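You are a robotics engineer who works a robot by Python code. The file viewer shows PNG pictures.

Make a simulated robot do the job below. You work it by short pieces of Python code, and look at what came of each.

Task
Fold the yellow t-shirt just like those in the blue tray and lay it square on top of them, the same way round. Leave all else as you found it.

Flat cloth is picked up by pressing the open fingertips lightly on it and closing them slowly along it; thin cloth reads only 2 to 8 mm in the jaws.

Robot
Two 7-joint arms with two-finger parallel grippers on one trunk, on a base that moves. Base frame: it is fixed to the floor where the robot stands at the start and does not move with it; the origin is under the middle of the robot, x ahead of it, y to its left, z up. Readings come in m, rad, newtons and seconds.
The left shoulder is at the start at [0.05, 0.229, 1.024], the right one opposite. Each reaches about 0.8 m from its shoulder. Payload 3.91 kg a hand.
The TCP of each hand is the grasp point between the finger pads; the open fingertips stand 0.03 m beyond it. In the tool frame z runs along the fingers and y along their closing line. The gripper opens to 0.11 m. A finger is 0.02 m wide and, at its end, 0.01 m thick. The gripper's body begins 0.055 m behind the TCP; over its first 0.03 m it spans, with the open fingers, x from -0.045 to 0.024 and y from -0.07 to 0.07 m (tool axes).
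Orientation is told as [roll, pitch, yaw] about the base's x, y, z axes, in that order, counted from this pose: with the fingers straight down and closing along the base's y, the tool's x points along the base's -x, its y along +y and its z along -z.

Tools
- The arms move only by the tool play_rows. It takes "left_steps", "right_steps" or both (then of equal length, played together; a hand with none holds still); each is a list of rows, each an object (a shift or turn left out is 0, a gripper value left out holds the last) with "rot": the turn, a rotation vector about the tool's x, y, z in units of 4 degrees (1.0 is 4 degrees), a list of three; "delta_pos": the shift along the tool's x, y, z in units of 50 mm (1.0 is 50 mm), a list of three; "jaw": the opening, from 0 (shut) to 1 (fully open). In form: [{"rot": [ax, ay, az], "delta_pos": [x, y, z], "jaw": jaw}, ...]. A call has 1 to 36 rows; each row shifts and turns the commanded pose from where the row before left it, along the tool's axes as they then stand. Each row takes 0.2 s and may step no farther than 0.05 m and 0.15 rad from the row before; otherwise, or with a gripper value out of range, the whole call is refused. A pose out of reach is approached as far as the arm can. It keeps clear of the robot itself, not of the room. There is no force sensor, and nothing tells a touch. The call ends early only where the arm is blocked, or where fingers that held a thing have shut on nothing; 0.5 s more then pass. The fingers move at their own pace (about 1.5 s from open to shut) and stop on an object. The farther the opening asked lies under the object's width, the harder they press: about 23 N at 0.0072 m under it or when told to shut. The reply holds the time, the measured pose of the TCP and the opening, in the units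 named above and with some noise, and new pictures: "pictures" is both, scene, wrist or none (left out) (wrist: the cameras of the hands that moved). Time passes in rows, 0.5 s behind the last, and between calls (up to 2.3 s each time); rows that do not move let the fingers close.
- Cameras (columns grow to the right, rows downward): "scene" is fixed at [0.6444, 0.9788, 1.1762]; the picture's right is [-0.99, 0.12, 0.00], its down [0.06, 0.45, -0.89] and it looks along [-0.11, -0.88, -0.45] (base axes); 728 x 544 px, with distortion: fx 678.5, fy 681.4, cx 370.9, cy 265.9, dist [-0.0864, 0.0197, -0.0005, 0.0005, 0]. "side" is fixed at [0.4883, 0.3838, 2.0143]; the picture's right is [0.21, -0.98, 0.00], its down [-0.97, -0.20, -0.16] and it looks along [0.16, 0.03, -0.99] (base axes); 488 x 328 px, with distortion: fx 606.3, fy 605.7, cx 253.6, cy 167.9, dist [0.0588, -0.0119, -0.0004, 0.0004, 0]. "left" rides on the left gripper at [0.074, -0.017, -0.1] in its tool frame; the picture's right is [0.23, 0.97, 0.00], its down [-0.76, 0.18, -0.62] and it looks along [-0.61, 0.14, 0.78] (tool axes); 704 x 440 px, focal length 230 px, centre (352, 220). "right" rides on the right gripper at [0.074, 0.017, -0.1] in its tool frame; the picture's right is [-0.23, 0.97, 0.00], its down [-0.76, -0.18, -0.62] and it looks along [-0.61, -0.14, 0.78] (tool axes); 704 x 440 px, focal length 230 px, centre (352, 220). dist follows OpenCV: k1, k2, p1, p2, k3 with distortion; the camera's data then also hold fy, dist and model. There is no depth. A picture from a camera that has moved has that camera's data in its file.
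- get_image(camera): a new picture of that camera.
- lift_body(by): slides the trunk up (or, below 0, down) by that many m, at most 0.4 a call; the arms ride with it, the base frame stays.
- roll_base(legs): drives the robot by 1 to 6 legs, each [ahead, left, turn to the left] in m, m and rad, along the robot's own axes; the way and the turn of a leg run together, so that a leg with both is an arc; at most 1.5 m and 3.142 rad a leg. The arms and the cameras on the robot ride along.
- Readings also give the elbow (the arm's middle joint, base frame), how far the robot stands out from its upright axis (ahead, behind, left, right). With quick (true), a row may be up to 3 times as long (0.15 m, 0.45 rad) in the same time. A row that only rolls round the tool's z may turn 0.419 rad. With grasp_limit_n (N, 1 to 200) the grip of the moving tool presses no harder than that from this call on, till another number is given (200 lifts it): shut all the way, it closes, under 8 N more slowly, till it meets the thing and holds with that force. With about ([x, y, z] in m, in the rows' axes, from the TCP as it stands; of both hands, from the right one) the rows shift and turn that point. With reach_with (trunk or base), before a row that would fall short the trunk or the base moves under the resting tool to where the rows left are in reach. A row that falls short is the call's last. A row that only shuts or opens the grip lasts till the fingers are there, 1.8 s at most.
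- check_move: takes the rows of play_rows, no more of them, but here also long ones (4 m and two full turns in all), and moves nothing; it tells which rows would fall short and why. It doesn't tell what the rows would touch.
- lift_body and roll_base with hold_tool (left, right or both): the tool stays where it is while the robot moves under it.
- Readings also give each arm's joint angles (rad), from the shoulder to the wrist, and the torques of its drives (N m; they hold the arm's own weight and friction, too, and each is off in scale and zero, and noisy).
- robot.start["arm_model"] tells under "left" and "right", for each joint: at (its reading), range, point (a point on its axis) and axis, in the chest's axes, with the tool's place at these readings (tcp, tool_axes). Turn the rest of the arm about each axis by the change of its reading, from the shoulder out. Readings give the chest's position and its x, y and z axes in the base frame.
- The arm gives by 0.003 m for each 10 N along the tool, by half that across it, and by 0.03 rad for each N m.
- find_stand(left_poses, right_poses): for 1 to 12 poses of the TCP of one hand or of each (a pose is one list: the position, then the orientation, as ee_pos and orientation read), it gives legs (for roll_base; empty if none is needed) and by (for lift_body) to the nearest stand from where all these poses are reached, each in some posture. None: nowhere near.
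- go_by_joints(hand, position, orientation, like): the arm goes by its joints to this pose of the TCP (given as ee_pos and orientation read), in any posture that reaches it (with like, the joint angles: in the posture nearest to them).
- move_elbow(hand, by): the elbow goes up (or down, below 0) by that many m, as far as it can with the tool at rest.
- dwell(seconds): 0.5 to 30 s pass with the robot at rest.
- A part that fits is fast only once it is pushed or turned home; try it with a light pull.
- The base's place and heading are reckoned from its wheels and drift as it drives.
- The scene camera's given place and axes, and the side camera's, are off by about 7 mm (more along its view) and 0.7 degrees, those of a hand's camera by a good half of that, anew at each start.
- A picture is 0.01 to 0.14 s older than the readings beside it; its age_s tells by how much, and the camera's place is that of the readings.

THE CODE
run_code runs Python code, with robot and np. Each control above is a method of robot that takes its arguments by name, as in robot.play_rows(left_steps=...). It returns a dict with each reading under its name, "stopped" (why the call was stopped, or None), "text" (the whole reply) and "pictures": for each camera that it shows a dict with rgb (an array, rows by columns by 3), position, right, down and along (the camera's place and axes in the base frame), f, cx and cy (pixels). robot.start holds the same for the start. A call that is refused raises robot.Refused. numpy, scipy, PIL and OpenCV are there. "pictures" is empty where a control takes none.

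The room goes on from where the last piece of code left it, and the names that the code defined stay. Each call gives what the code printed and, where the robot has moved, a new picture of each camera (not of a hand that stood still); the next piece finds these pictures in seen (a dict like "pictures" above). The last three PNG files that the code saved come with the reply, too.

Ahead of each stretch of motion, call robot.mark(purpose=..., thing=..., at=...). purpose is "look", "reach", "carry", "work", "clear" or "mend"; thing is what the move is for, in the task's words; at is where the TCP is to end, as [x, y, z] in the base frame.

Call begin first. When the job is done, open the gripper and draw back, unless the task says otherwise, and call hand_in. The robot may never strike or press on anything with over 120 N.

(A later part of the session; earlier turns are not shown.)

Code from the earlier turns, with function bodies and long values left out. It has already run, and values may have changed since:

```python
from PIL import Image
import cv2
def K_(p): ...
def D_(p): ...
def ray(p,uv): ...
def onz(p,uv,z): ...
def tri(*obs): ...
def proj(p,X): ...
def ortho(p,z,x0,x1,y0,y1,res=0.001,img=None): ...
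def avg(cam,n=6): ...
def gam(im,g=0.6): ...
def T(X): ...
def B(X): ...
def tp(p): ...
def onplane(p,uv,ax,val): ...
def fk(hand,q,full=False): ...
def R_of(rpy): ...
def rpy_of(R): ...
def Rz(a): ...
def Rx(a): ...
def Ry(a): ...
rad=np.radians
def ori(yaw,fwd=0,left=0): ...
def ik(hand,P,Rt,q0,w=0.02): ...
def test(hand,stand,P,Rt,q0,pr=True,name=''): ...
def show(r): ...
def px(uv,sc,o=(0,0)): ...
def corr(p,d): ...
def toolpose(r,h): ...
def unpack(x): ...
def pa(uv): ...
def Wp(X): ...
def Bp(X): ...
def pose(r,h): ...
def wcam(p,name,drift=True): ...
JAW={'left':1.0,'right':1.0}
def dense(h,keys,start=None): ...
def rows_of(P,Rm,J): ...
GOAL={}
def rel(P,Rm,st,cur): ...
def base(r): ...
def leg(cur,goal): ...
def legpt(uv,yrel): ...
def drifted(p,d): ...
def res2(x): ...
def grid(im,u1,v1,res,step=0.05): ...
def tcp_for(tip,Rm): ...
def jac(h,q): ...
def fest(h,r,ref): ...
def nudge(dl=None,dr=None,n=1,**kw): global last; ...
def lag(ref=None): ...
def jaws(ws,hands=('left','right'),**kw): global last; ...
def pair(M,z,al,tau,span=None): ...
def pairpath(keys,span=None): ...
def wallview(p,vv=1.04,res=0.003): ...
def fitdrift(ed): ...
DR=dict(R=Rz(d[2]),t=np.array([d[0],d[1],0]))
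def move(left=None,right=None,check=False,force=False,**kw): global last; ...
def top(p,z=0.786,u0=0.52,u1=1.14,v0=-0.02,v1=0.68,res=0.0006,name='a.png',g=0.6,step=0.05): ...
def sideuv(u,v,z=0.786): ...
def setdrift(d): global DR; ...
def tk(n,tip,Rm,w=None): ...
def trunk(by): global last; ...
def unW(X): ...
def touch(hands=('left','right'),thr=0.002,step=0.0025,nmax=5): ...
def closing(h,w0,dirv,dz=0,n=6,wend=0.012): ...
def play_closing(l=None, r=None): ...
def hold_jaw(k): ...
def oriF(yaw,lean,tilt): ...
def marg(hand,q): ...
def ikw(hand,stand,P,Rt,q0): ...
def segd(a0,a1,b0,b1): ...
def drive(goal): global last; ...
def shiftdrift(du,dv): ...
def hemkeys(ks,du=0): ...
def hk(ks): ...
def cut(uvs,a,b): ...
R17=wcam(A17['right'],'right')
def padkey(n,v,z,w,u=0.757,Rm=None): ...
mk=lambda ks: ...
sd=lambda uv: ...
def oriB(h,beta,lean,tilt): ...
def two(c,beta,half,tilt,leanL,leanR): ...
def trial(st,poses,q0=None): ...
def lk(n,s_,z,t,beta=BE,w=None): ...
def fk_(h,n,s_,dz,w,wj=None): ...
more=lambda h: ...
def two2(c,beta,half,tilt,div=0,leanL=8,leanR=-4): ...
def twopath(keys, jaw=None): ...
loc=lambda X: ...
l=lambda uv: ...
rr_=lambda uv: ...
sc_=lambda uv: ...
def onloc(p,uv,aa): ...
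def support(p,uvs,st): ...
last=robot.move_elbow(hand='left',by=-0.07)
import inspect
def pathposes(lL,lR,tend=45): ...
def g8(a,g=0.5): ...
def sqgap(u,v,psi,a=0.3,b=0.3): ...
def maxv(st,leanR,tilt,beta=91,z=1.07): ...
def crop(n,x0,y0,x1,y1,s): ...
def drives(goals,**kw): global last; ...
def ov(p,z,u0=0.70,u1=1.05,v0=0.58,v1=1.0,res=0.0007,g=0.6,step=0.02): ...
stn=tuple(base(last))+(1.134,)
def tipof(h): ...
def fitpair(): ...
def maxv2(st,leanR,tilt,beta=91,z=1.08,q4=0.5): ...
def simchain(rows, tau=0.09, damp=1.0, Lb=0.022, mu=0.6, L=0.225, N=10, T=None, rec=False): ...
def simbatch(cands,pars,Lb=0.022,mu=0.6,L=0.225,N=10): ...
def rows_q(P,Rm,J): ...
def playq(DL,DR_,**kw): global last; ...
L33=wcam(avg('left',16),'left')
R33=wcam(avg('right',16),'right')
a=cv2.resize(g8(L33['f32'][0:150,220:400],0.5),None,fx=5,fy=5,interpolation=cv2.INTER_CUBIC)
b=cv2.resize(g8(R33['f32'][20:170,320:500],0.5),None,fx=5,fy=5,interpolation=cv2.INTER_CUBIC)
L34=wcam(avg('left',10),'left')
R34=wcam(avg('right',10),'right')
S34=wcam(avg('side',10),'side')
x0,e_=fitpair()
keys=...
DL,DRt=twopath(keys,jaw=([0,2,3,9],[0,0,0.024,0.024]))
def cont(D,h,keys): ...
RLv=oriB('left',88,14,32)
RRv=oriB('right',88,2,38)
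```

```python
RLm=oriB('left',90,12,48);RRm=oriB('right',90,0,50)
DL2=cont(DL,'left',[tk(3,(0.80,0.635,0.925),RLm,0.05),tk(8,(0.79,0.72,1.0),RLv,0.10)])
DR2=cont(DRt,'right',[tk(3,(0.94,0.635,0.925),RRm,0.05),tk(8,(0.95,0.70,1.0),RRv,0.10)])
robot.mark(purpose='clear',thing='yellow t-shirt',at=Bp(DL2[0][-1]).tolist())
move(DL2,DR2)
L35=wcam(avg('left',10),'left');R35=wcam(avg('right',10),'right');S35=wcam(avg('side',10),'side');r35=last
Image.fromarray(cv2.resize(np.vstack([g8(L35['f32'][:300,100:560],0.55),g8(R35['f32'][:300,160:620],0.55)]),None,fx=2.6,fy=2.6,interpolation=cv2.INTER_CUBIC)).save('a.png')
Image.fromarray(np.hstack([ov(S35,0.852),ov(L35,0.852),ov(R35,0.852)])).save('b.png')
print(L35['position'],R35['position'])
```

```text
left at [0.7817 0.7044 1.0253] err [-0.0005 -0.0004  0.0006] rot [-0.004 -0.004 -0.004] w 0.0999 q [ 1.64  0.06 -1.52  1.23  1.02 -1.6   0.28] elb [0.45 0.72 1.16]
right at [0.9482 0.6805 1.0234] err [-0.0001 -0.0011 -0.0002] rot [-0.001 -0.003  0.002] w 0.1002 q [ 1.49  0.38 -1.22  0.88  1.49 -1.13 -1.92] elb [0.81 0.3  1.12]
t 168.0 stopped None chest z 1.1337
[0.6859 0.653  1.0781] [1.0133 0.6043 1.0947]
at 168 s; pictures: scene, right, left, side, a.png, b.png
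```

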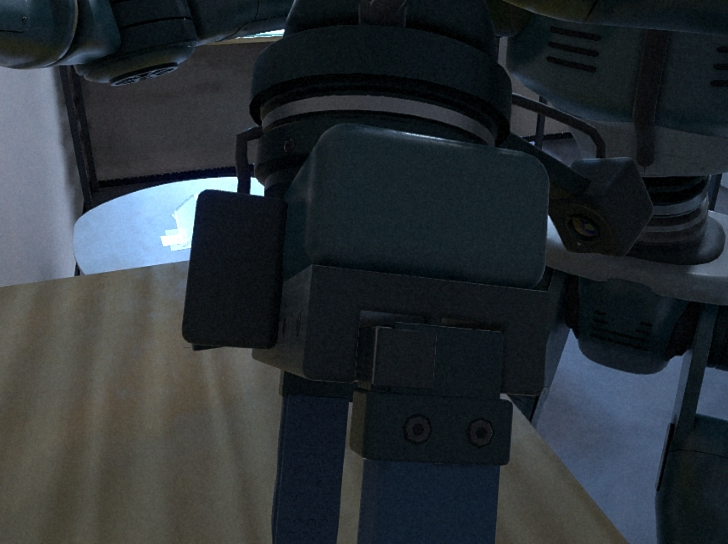

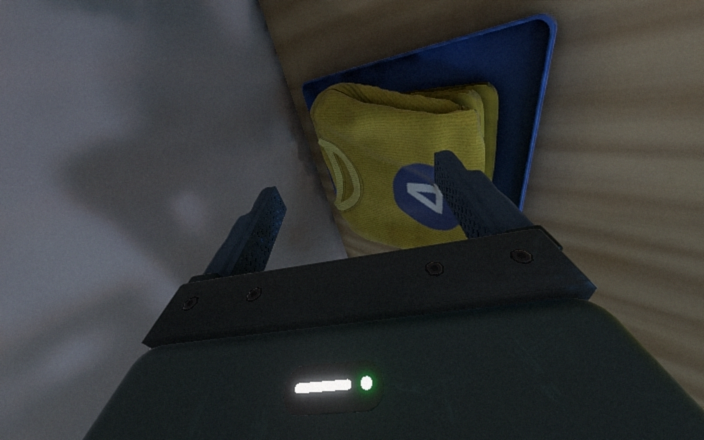

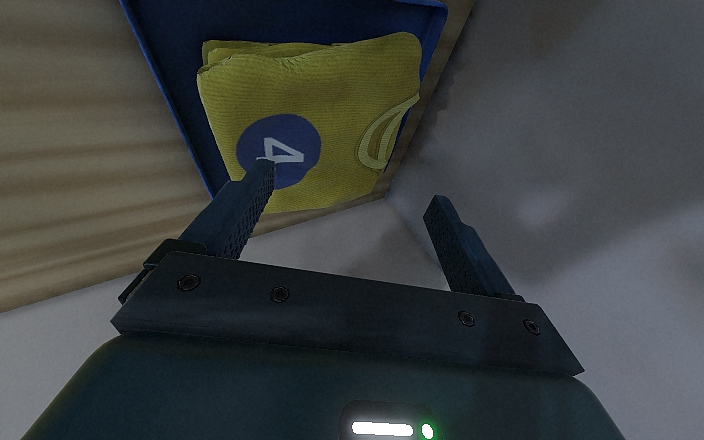

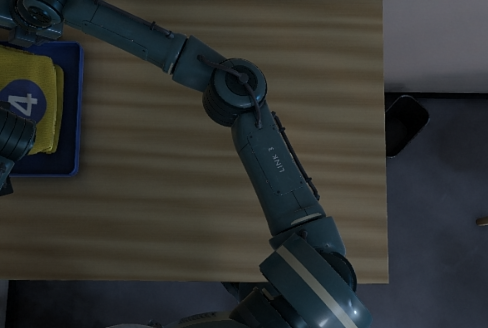

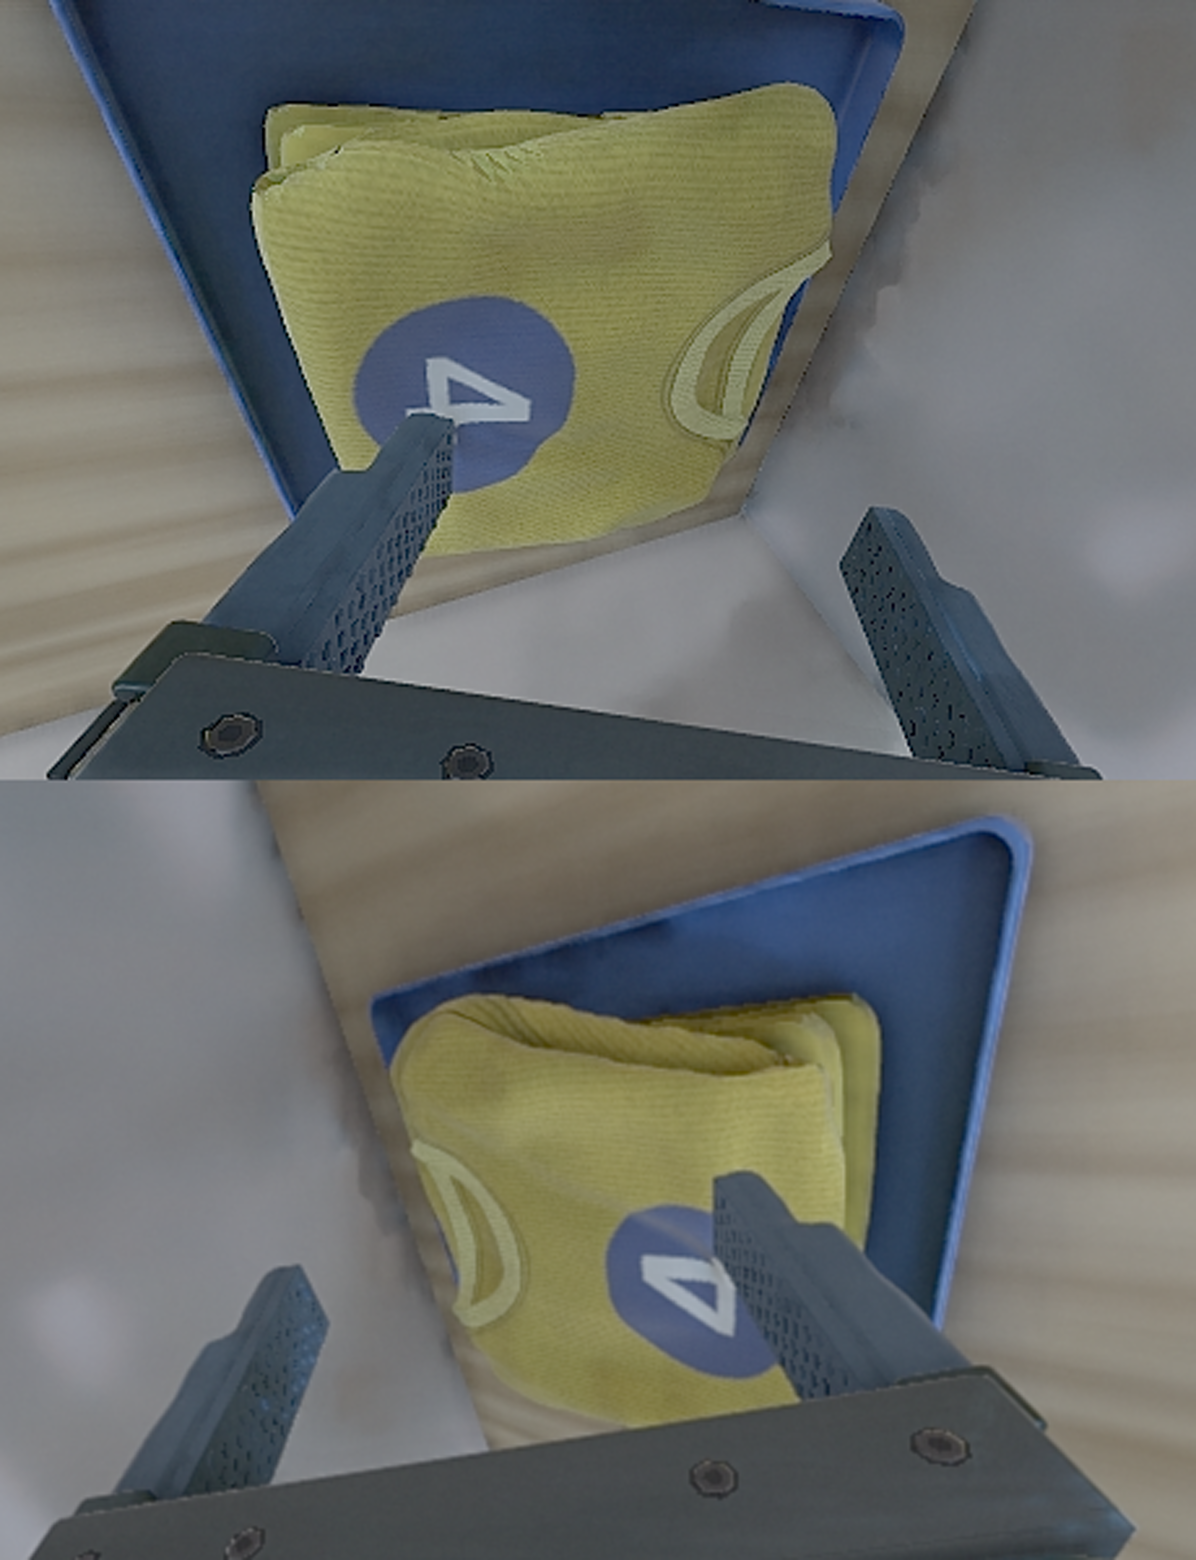

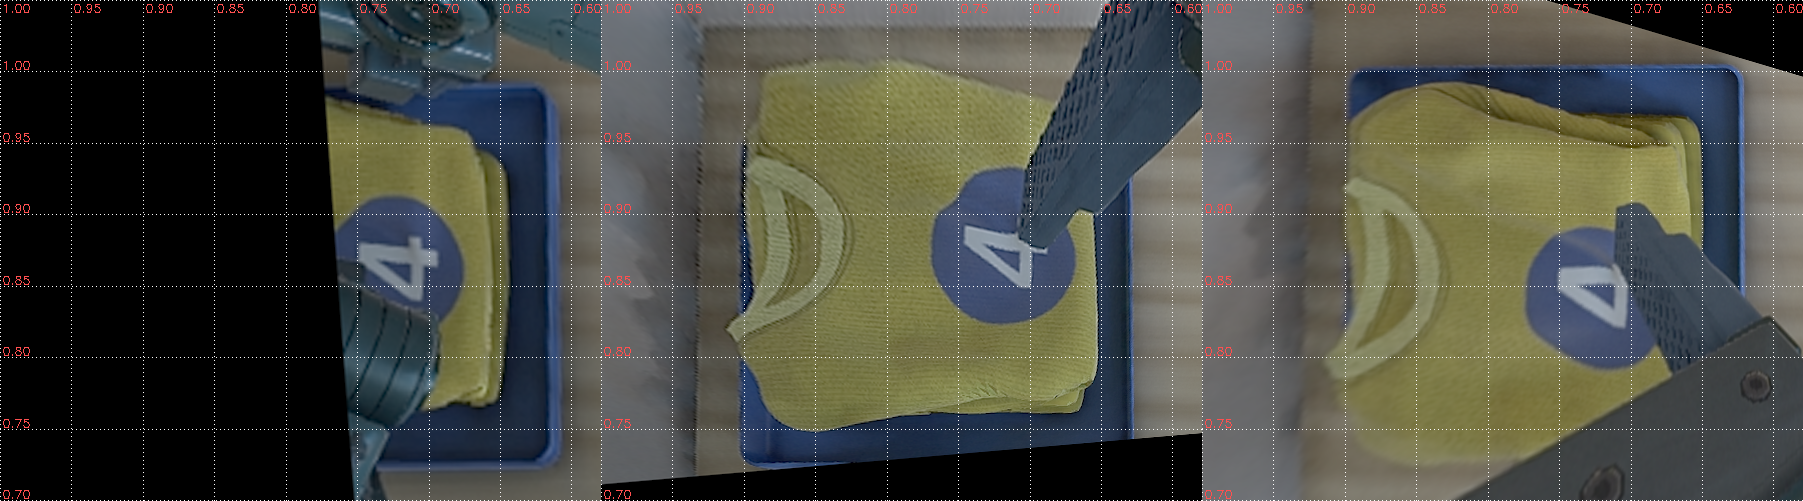

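```python
def ov2(p,z,u0,u1,v0,v1,res=0.0008,g=0.6):
    return grid(gam(ortho(p,z,u0,u1,v0,v1,res,img=np.asarray(p.get('f32',p['rgb']),np.float32)),g),u1,v1,res,0.05)
ims=[]
for n in ('S12','S20','S21','S25'):
    p_=globals()[n]
    a=ov2(p_,0.795,0.55,1.08,0.2,0.62,0.001);cv2.putText(a,n,(5,40),0,0.6,(255,0,0),1);ims.append(a)
Image.fromarray(np.hstack(ims)).save('a.png')
Image.fromarray(np.hstack([ov2(R17,0.838,0.70,1.05,0.6,0.98,0.0006),ov2(L35,0.865,0.70,1.05,0.6,0.98,0.0006),ov2(R35,0.865,0.70,1.05,0.6,0.98,0.0006)])).save('b.png')
a=cv2.resize(g8(L35['f32'][15:225,180:440],0.55),None,fx=3.4,fy=3.4,interpolation=cv2.INTER_CUBIC);b=cv2.resize(g8(R35['f32'][55:265,280:540],0.55),None,fx=3.4,fy=3.4,interpolation=cv2.INTER_CUBIC)
Image.fromarray(np.hstack([a,b])).save('c.png')
```

```text
at 168 s; pictures: a.png, b.png, c.png
```

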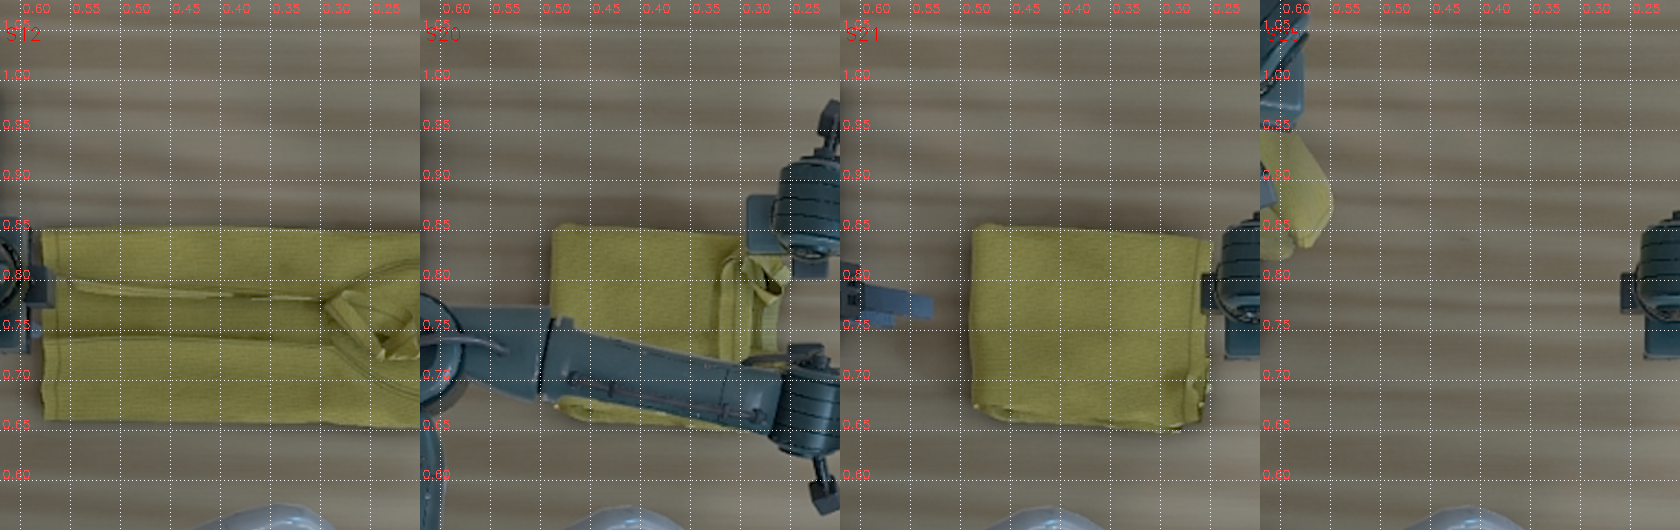

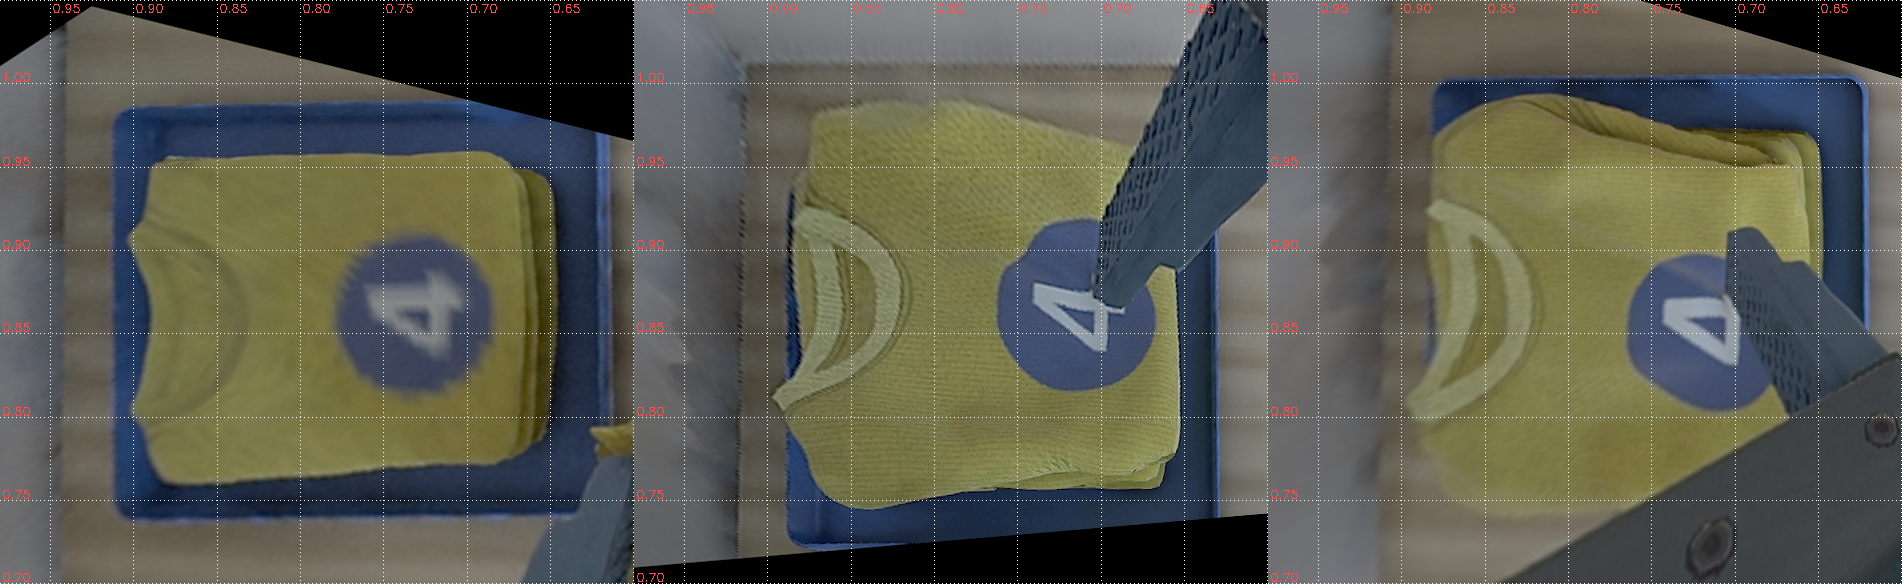

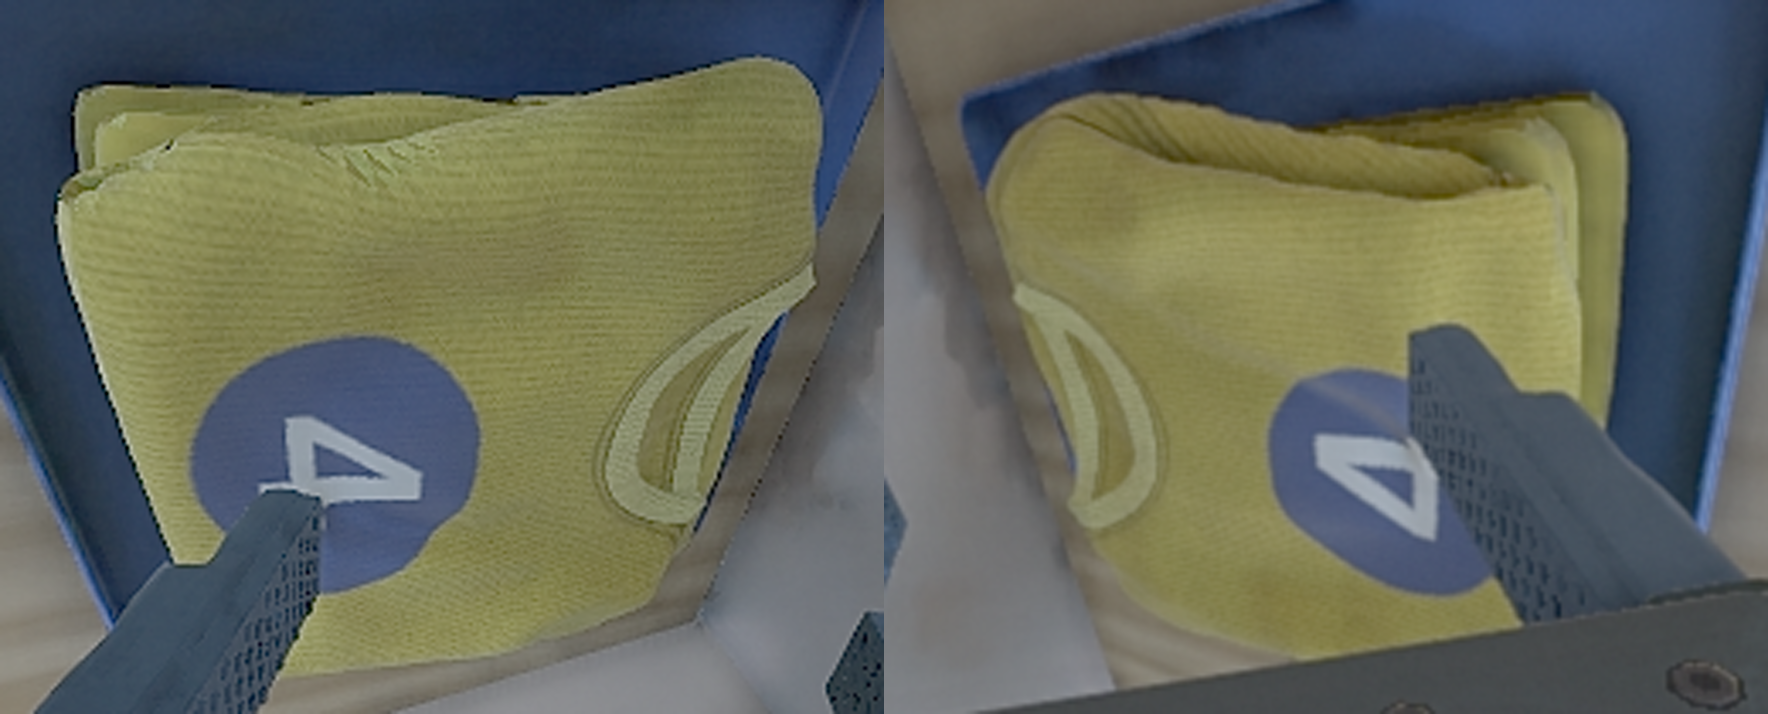

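```python
for k in ['A20','A21','A22','A23','A24','A25','A26','A27','A28','A29','A30','A31']:
    v=globals()[k];print(k,list(v.keys())[:6])
ims=[]
for k in ['A24','A26','A27','A28','A29']:
    v=globals()[k]
    if 'side' in v:
        p_=wcam(dict(v['side'],f32=np.asarray(v['side'].get('f32',v['side']['rgb']),float)),'side')
        a=ov2(p_,0.797,0.55,1.08,0.25,0.70,0.0012);cv2.putText(a,k,(5,40),0,0.6,(255,0,0),1);ims.append(a)
Image.fromarray(np.hstack(ims)).save('a.png')
ims=[]
for k in ['A26','A27','A28','A29','A30','A31']:
    v=globals()[k];row=[]
    for c in ('left','right','scene'):
        a=cv2.resize(g8(v[c]['rgb'],0.6),(480,300),interpolation=cv2.INTER_AREA) if c in v else np.zeros((300,480,3),np.uint8)
        cv2.putText(a,k+c,(5,20),0,0.6,(255,0,0),1);row.append(a)
    ims.append(np.hstack(row))
Image.fromarray(np.vstack(ims)).save('b.png')
```

```text
A20 ['side', 'left', 'right', 'scene']
A21 ['side', 'left', 'right', 'scene']
A22 ['side', 'left']
A23 ['side', 'left']
A24 ['side', 'left', 'right', 'scene']
A25 ['side', 'left', 'right', 'scene']
A26 ['side', 'left', 'right', 'scene']
A27 ['side', 'left', 'right', 'scene']
A28 ['side', 'left', 'right', 'scene']
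A29 ['side', 'left', 'right', 'scene']
A30 ['side', 'left', 'right', 'scene']
A31 ['side', 'left', 'right', 'scene']
at 168 s; pictures: a.png, b.png
```

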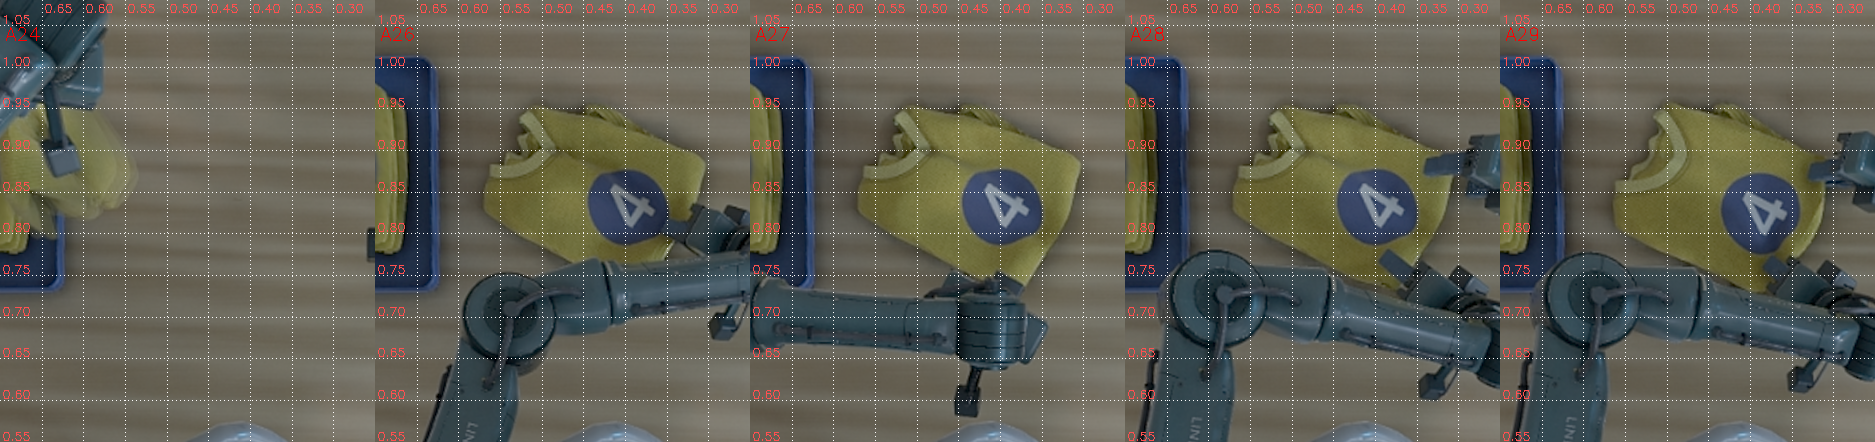

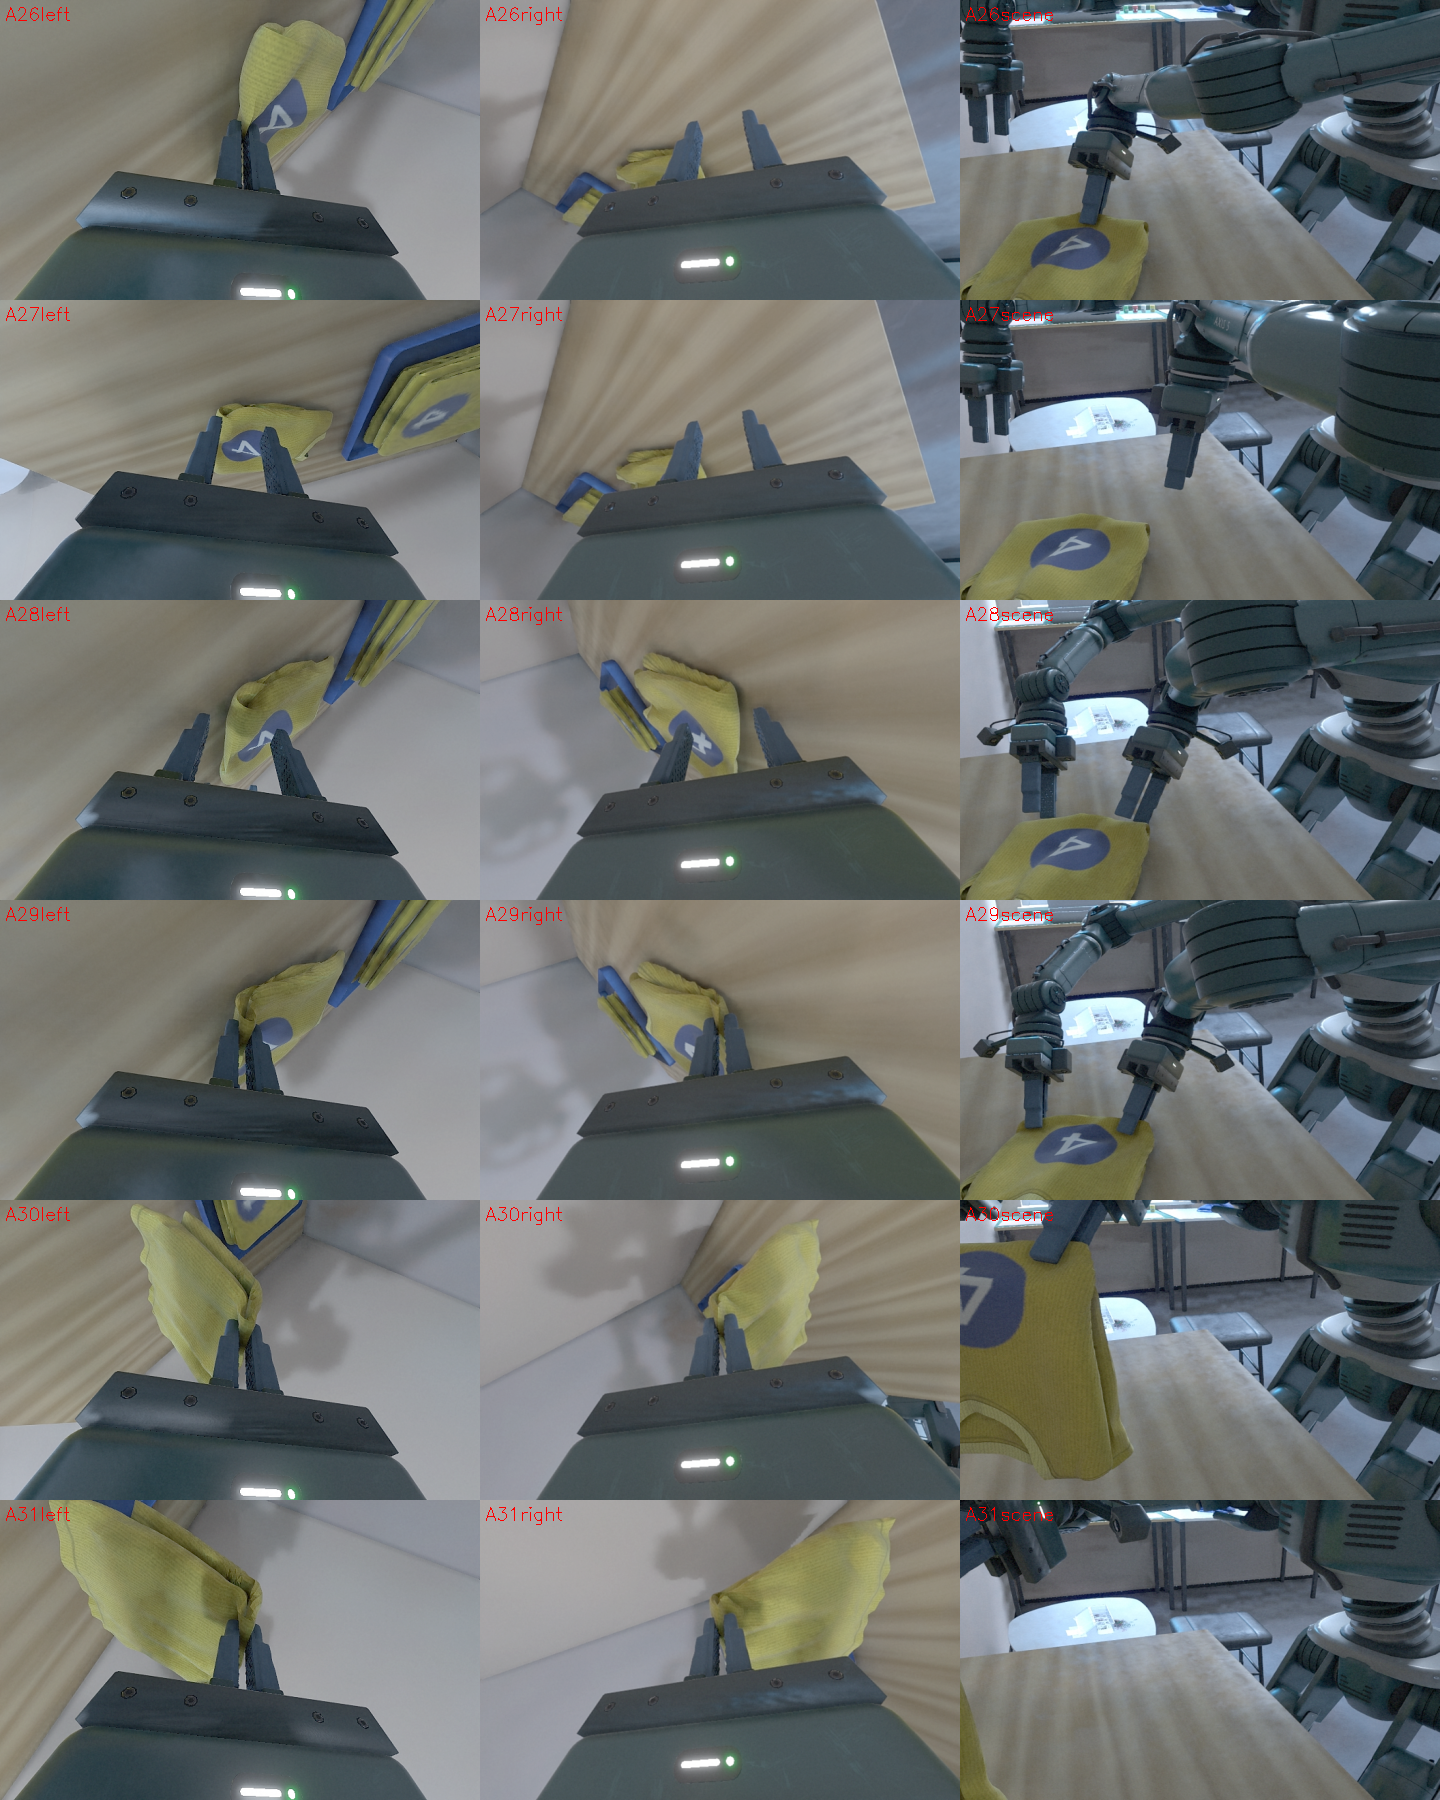

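```python
a=cv2.resize(g8(L34['f32'][45:175,330:480],0.5),None,fx=6,fy=6,interpolation=cv2.INTER_CUBIC);b=cv2.resize(g8(R34['f32'][55:185,240:390],0.5),None,fx=6,fy=6,interpolation=cv2.INTER_CUBIC)
def mark3(img,p_,x0,y0,s,pts,col=(255,0,0)):
    for X,t in pts:
        q_=np.ravel(proj(p_,np.array(X,float)));x=int((q_[0]-x0+0.5)*s);y=int((q_[1]-y0+0.5)*s);cv2.circle(img,(x,y),3,col,-1);cv2.putText(img,t,(x+4,y-3),0,0.4,col,1)
mark3(a,L34,330,45,6,[((0.748,0.85,z),'%.2f'%z) for z in (0.83,0.84,0.85,0.86,0.87,0.88)]+[((0.762,0.78,z),'%.2f'%z) for z in (0.83,0.84,0.85,0.86,0.87,0.88)])
mark3(b,R34,240,55,6,[((0.99,0.835,z),'%.2f'%z) for z in (0.83,0.84,0.85,0.86,0.87,0.88)]+[((0.977,0.77,z),'%.2f'%z) for z in (0.83,0.84,0.85,0.86,0.87,0.88)])
Image.fromarray(np.hstack([a,b])).save('a.png')
qL=np.array(last['left_joint angles'])
for s in [(0.385,0.33,0,1.134),(0.385,0.33,8,1.134)]:
    print(s,np.round(sqgap(*s[:3],0.3,0.25),3));q=qL.copy()
    for tip,l,t in [((0.79,0.72,1.0),14,32),((0.72,0.84,0.87),0,0),((0.78,0.84,0.846),0,0),((0.78,0.84,0.846),-12,0),((0.87,0.84,0.87),5,0),((1.01,0.83,0.845),12,0),((1.01,0.83,0.845),20,0),((0.96,0.83,0.845),12,0)]:
        Rm=oriF(0,l,t);q,e,P_=ikw('left',s,tcp_for(tip,Rm),Rm,q);print('  ',tip,l,t,'e %.4f m %.2f'%(e,marg('left',q)),q.round(2),P_[3].round(2))
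```

```text
(0.385, 0.33, 0, 1.134) [0.09  0.065]
   (0.79, 0.72, 1.0) 14 32 e 0.0000 m 0.05 [ 1.69  1.23 -1.53  2.21  1.14 -1.96  0.78] [0.56 0.84 1.15]
   (0.72, 0.84, 0.87) 0 0 e 0.0000 m 0.57 [ 1.56  1.67 -1.7   1.84  1.53 -1.43  0.17] [0.42 0.87 1.13]
   (0.78, 0.84, 0.846) 0 0 e 0.0000 m 0.64 [ 1.5   1.47 -1.71  1.62  1.55 -1.36  0.15] [0.49 0.87 1.13]
   (0.78, 0.84, 0.846) -12 0 e 0.0000 m 0.44 [ 1.5   1.32 -1.72  1.43  1.61 -1.57  0.11] [0.53 0.85 1.12]
   (0.87, 0.84, 0.87) 5 0 e 0.0000 m 0.65 [ 1.52  1.25 -1.64  1.34  1.57 -1.36  0.09] [0.55 0.85 1.13]
   (1.01, 0.83, 0.845) 12 0 e 0.0001 m 0.50 [ 1.43  0.73 -1.56  0.53  1.63 -1.23 -0.21] [0.68 0.75 1.1 ]
   (1.01, 0.83, 0.845) 20 0 e 0.0000 m 0.80 [ 1.39  0.9  -1.53  0.83  1.59 -1.07 -0.08] [0.64 0.79 1.1 ]
   (0.96, 0.83, 0.845) 12 0 e 0.0000 m 0.79 [ 1.41  1.   -1.55  0.99  1.56 -1.21 -0.  ] [0.62 0.81 1.1 ]
(0.385, 0.33, 8, 1.134) [0.058 0.074]
   (0.79, 0.72, 1.0) 14 32 e 0.0000 m 0.09 [ 1.69  1.01 -1.55  2.09  1.13 -1.91  0.76] [0.55 0.84 1.16]
   (0.72, 0.84, 0.87) 0 0 e 0.0000 m 0.56 [ 1.49  1.43 -1.62  1.74  1.54 -1.45  0.18] [0.42 0.87 1.13]
   (0.78, 0.84, 0.846) 0 0 e 0.0000 m 0.61 [ 1.44  1.22 -1.62  1.51  1.54 -1.4   0.15] [0.48 0.86 1.12]
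   (0.78, 0.84, 0.846) -12 0 e 0.0000 m 0.41 [ 1.46  1.07 -1.65  1.3   1.59 -1.6   0.09] [0.53 0.85 1.11]
   (0.87, 0.84, 0.87) 5 0 e 0.0000 m 0.62 [ 1.48  0.99 -1.57  1.19  1.55 -1.39  0.05] [0.55 0.84 1.12]
   (1.01, 0.83, 0.845) 12 0 e 0.0116 m 0.10 [ 1.44  0.37 -1.49  0.14  1.6  -1.22 -0.39] [0.68 0.7  1.1 ]
   (1.01, 0.83, 0.845) 20 0 e 0.0001 m 0.47 [ 1.4   0.57 -1.47  0.51  1.57 -1.11 -0.23] [0.65 0.75 1.09]
   (0.96, 0.83, 0.845) 12 0 e 0.0000 m 0.72 [ 1.41  0.71 -1.51  0.76  1.54 -1.25 -0.1 ] [0.62 0.78 1.1 ]
at 168 s; pictures: a.png
```

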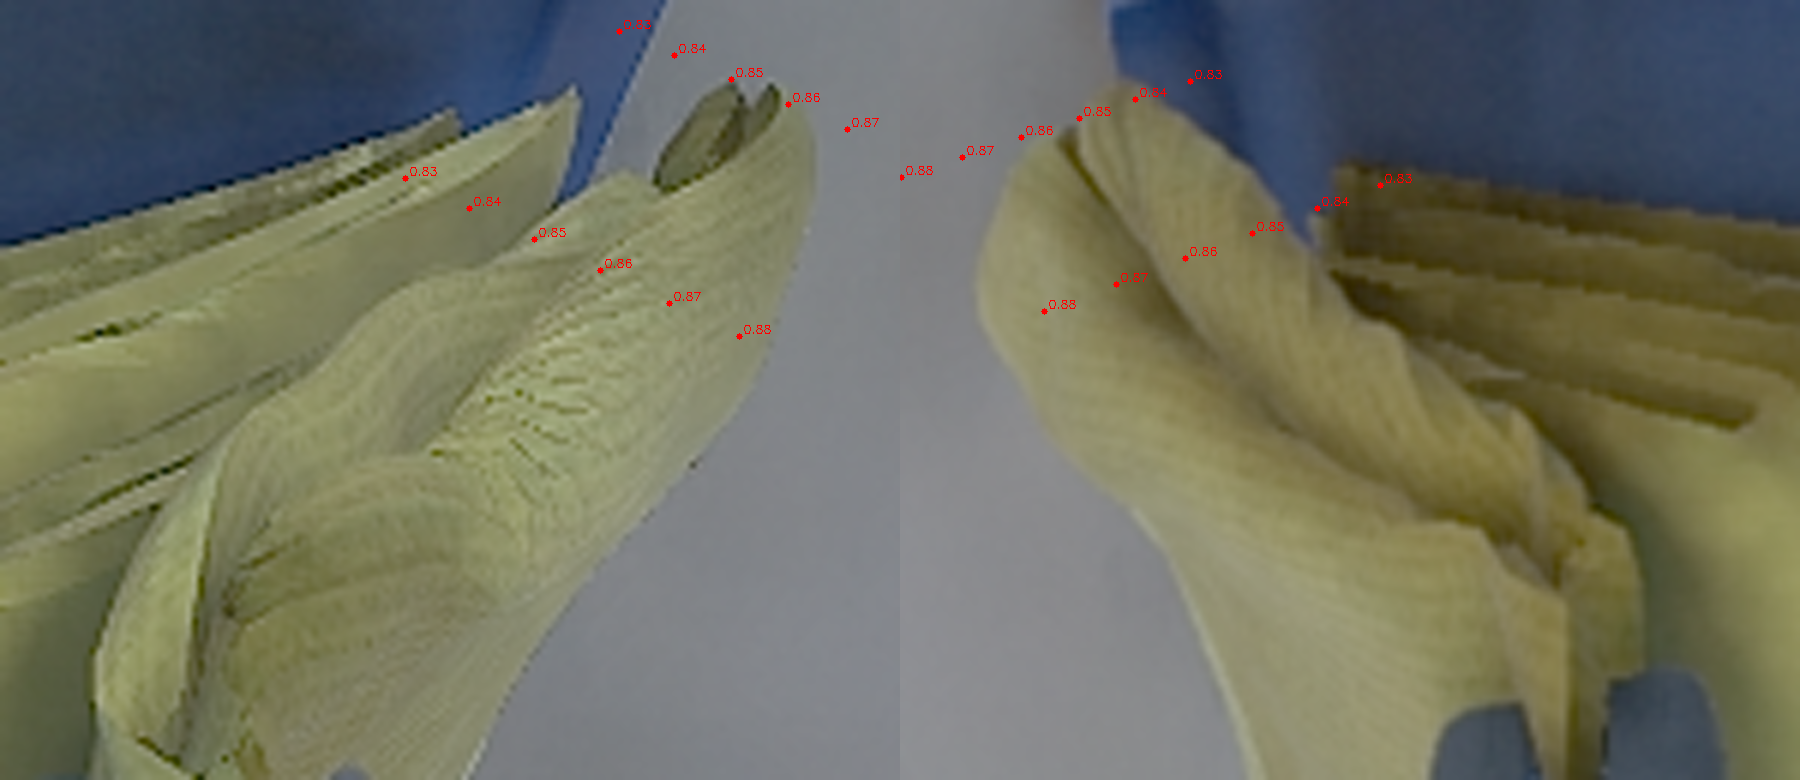

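```python
RL1=oriF(0,2,10);RR1=oriB('right',88,5,50)
kl=[tk(5,(0.745,0.80,0.96),RL1,0.03)];kr=[tk(5,(0.95,0.56,1.0),RR1,0.10)]
qq=(np.array(last['left_joint angles']),np.array(last['right_joint angles']))
PP=[((kl[0][1],RL1),(kr[0][1],RR1))]
for s in [stn,(0.36,0.32,21,1.134),(0.385,0.33,0,1.134)]: print(trial(s,PP,qq))
robot.mark(purpose='reach',thing='near side of the yellow t-shirt',at=Bp(kl[0][1]).tolist())
move(kl,kr)
drives([(0.385,0.33,0)],hold_tool='both')
for h in GOAL: print(h,GOAL[h][0],pose(last,h)[0],np.round(last[h+'_joint angles'],2),Wp(last[h+'_elbow']).round(2));GOAL[h]=pose(last,h)
L36=wcam(avg('left',8),'left');R36=wcam(avg('right',8),'right');S36=wcam(avg('side',8),'side');r36=last
Image.fromarray(np.hstack([ov(S36,0.805),ov(L36,0.805),ov(R36,0.805)])).save('a.png')
Image.fromarray(np.hstack([ov(S36,0.86),ov(L36,0.86),ov(R36,0.86)])).save('b.png')
```

```text
['0.000/0.000 m0.35/0.91 q4 0.81/1.61 d0.42 elL [0.44 0.73 1.14]']
['0.000/0.000 m0.29/0.80 q4 1.54/1.28 d0.42 elL [0.45 0.84 1.14]']
['0.000/0.000 m0.27/0.25 q4 1.99/0.87 d0.42 elL [0.46 0.87 1.14]']
left at [0.7435 0.795  0.9895] err [-0.0004  0.0002 -0.    ] rot [-0.006 -0.003 -0.002] w 0.0301 q [ 1.57  0.11 -1.38  0.81  1.27 -1.66 -0.08] elb [0.44 0.73 1.14]
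right at [0.9464 0.5364 1.0195] err [-0.0001 -0.0008  0.0003] rot [-0.002  0.    -0.   ] w 0.1002 q [ 1.25  0.96 -1.09  1.6   1.49 -0.92 -1.78] elb [0.83 0.11 1.08]
t 169.6 stopped None chest z 1.1337
base [0.383 0.326 1.233] None
left [0.744  0.7948 0.9895] [0.7302 0.8049 0.9896] [ 1.35  1.56 -1.21  1.99  1.45 -1.74  0.4 ] [0.44 0.87 1.14]
right [0.9466 0.5372 1.0192] [0.9399 0.5523 1.0194] [ 1.4  -0.15 -1.19  0.86  1.62 -0.99 -2.22] [0.74 0.17 1.09]
at 176 s; pictures: scene, right, left, side, a.png, b.png
```

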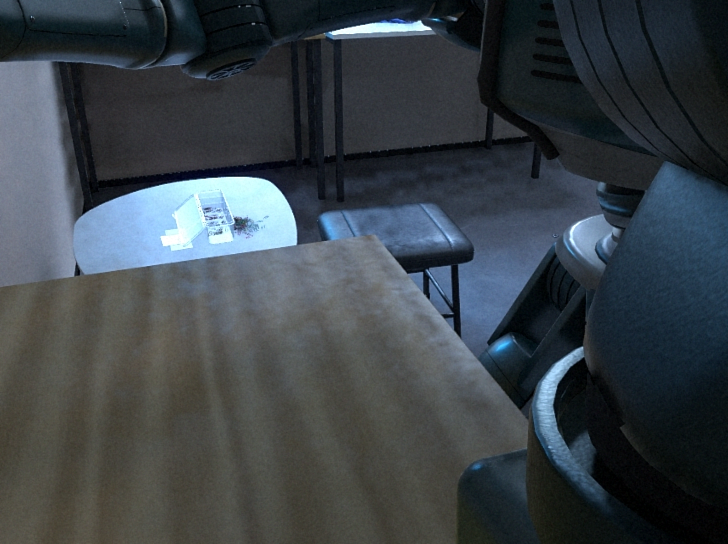

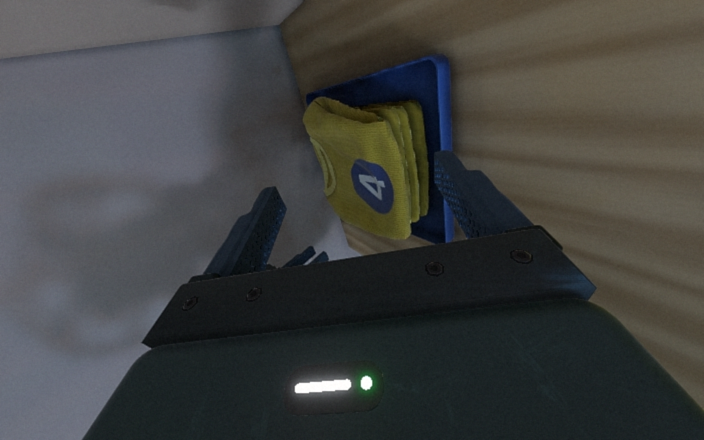

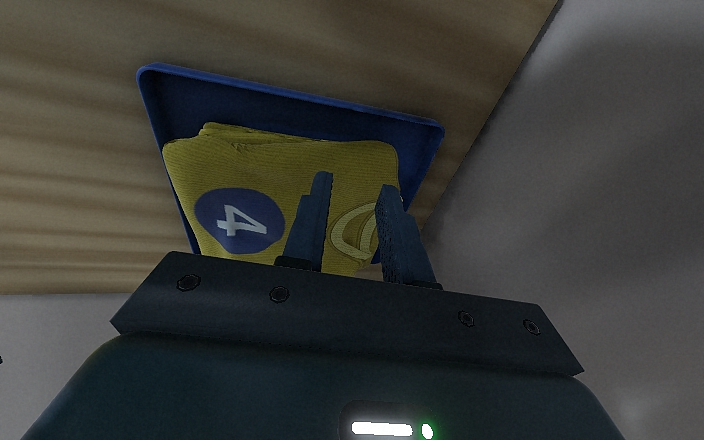

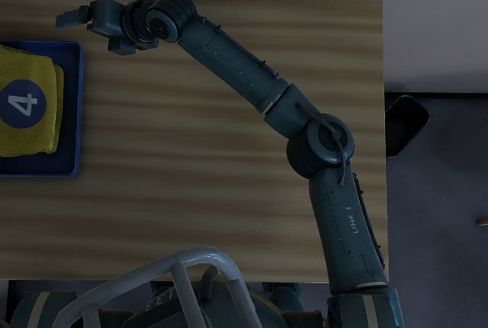

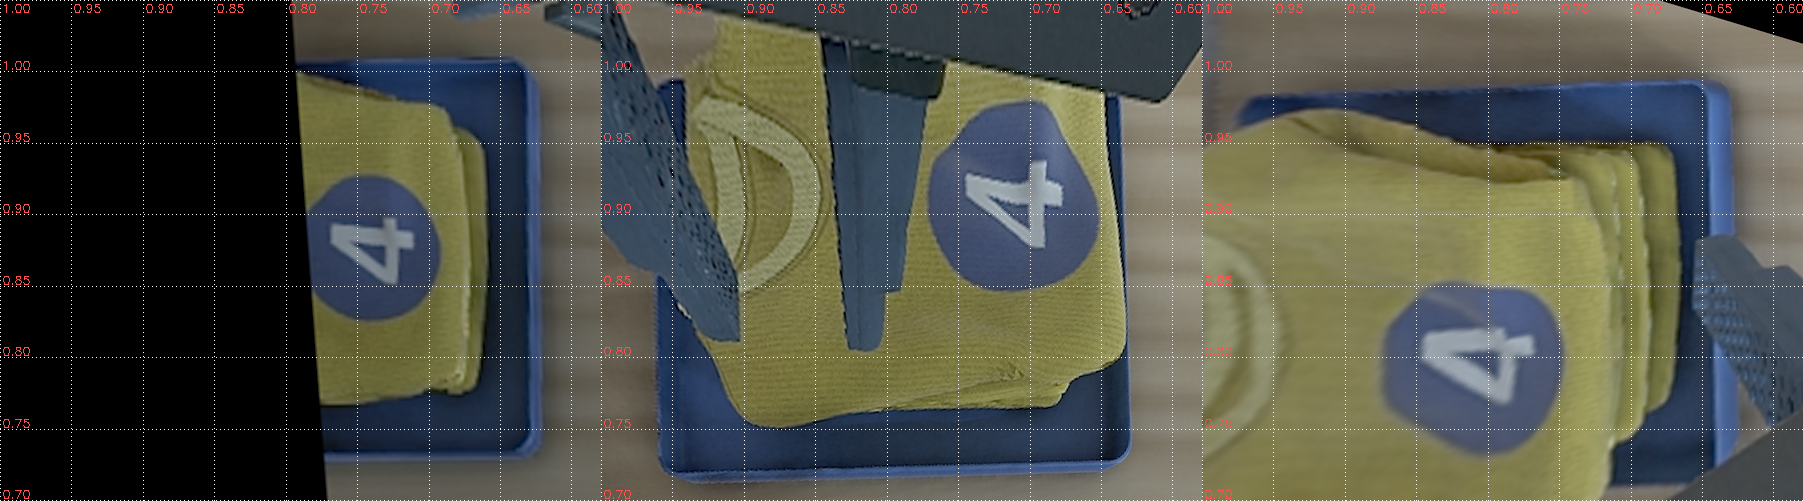

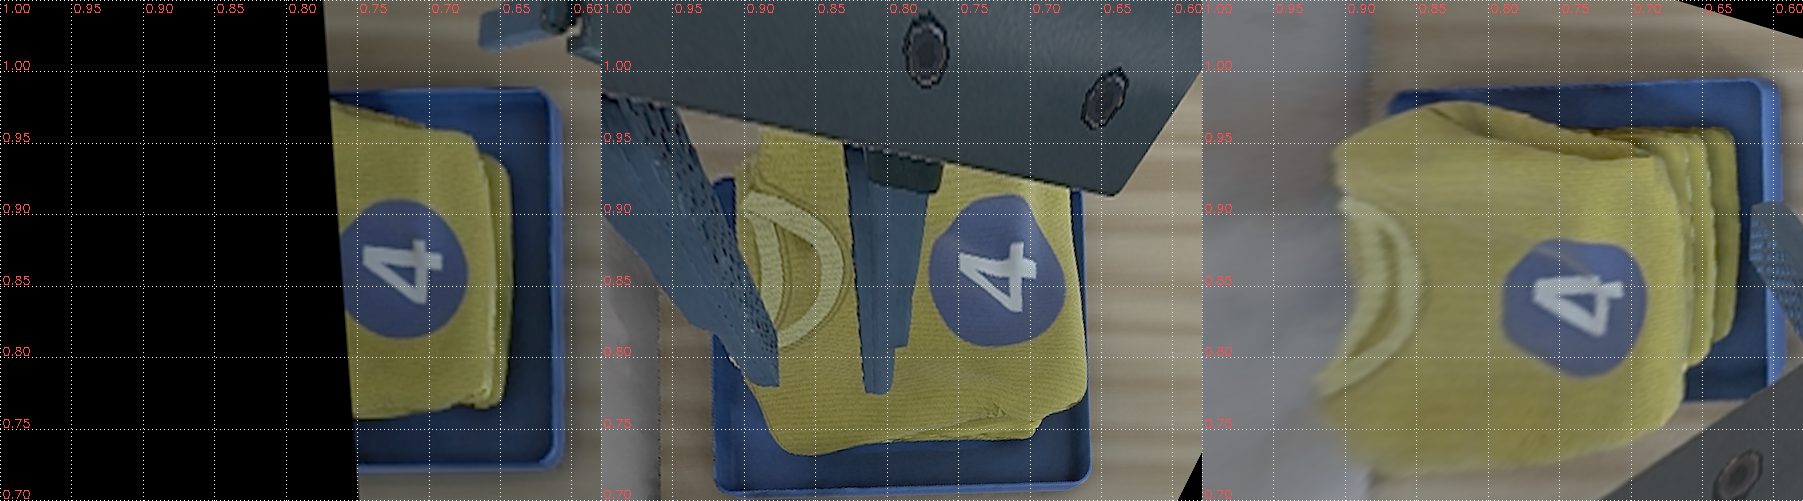

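```python
def turndrift(c,ang,d):
    M=Rz(rad(ang));c=np.array([c[0],c[1],0.]);R2=M@DR['R'];t2=M@(DR['t']-c)+c+[d[0],d[1],0]
    setdrift([t2[0],t2[1],np.arctan2(R2[1,0],R2[0,0])])
turndrift((0.722,0.63),-1.5,(0.010,-0.008))
print(DR,base(last),GOAL['left'][0],pose(last,'left')[0])
RP=oriF(0,-8,0)
k=[tk(3,(0.724,0.828,0.885),oriF(0,-5,3),0.03),tk(5,(0.727,0.832,0.850),RP),tk(7,(0.742,0.832,0.846),RP),tk(12,(0.778,0.832,0.8445),RP)]
robot.mark(purpose='work',thing='near side of the yellow t-shirt',at=Bp(k[-1][1]).tolist())
move(k)
def look(n=8,z=0.862):
    global Lx,Rx_,Sx
    Lx=wcam(avg('left',n),'left');Rx_=wcam(avg('right',n),'right');Sx=wcam(avg('side',n),'side')
    Image.fromarray(np.hstack([ov(Sx,z),ov(Lx,z),ov(Rx_,z)])).save('b.png')
    def cr(p_,c,w,h,s):
        q_=np.ravel(proj(p_,np.array(c)));x=int(np.clip(q_[0]-w/2,0,704-w));y=int(np.clip(q_[1]-h/2,0,440-h));return cv2.resize(g8(p_['f32'][y:y+h,x:x+w],0.55),None,fx=s,fy=s,interpolation=cv2.INTER_CUBIC)
    a=cv2.resize(g8(Lx['f32'][:300,120:600],0.55),None,fx=2.4,fy=2.4,interpolation=cv2.INTER_CUBIC);b=cr(Rx_,(0.868,0.77,0.85),150,180,4)
    Image.fromarray(np.hstack([a,b])).save('a.png');return Lx,Rx_,Sx
V37=look()
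```

```text
{'R': array([[ 1.    ,  0.0017,  0.    ],
       [-0.0017,  1.    , -0.    ],
       [-0.    ,  0.    ,  1.    ]]), 't': array([-0.0058,  0.0019,  0.    ])} (np.float64(0.38501910693072927), np.float64(0.3274474123531797), np.float64(-0.2665231243333704)) [0.7448 0.7966 0.9896] [0.7448 0.7966 0.9896]
left at [0.7828 0.8315 0.8744] err [ 0.0006 -0.0005  0.0002] rot [ 0.002  0.002 -0.001] w 0.0301 q [ 1.18  1.37 -1.33  1.53  1.52 -1.56  0.16] elb [0.51 0.86 1.11]
t 178.9 stopped None chest z 1.1347
at 179 s; pictures: scene, left, side, b.png, a.png
```

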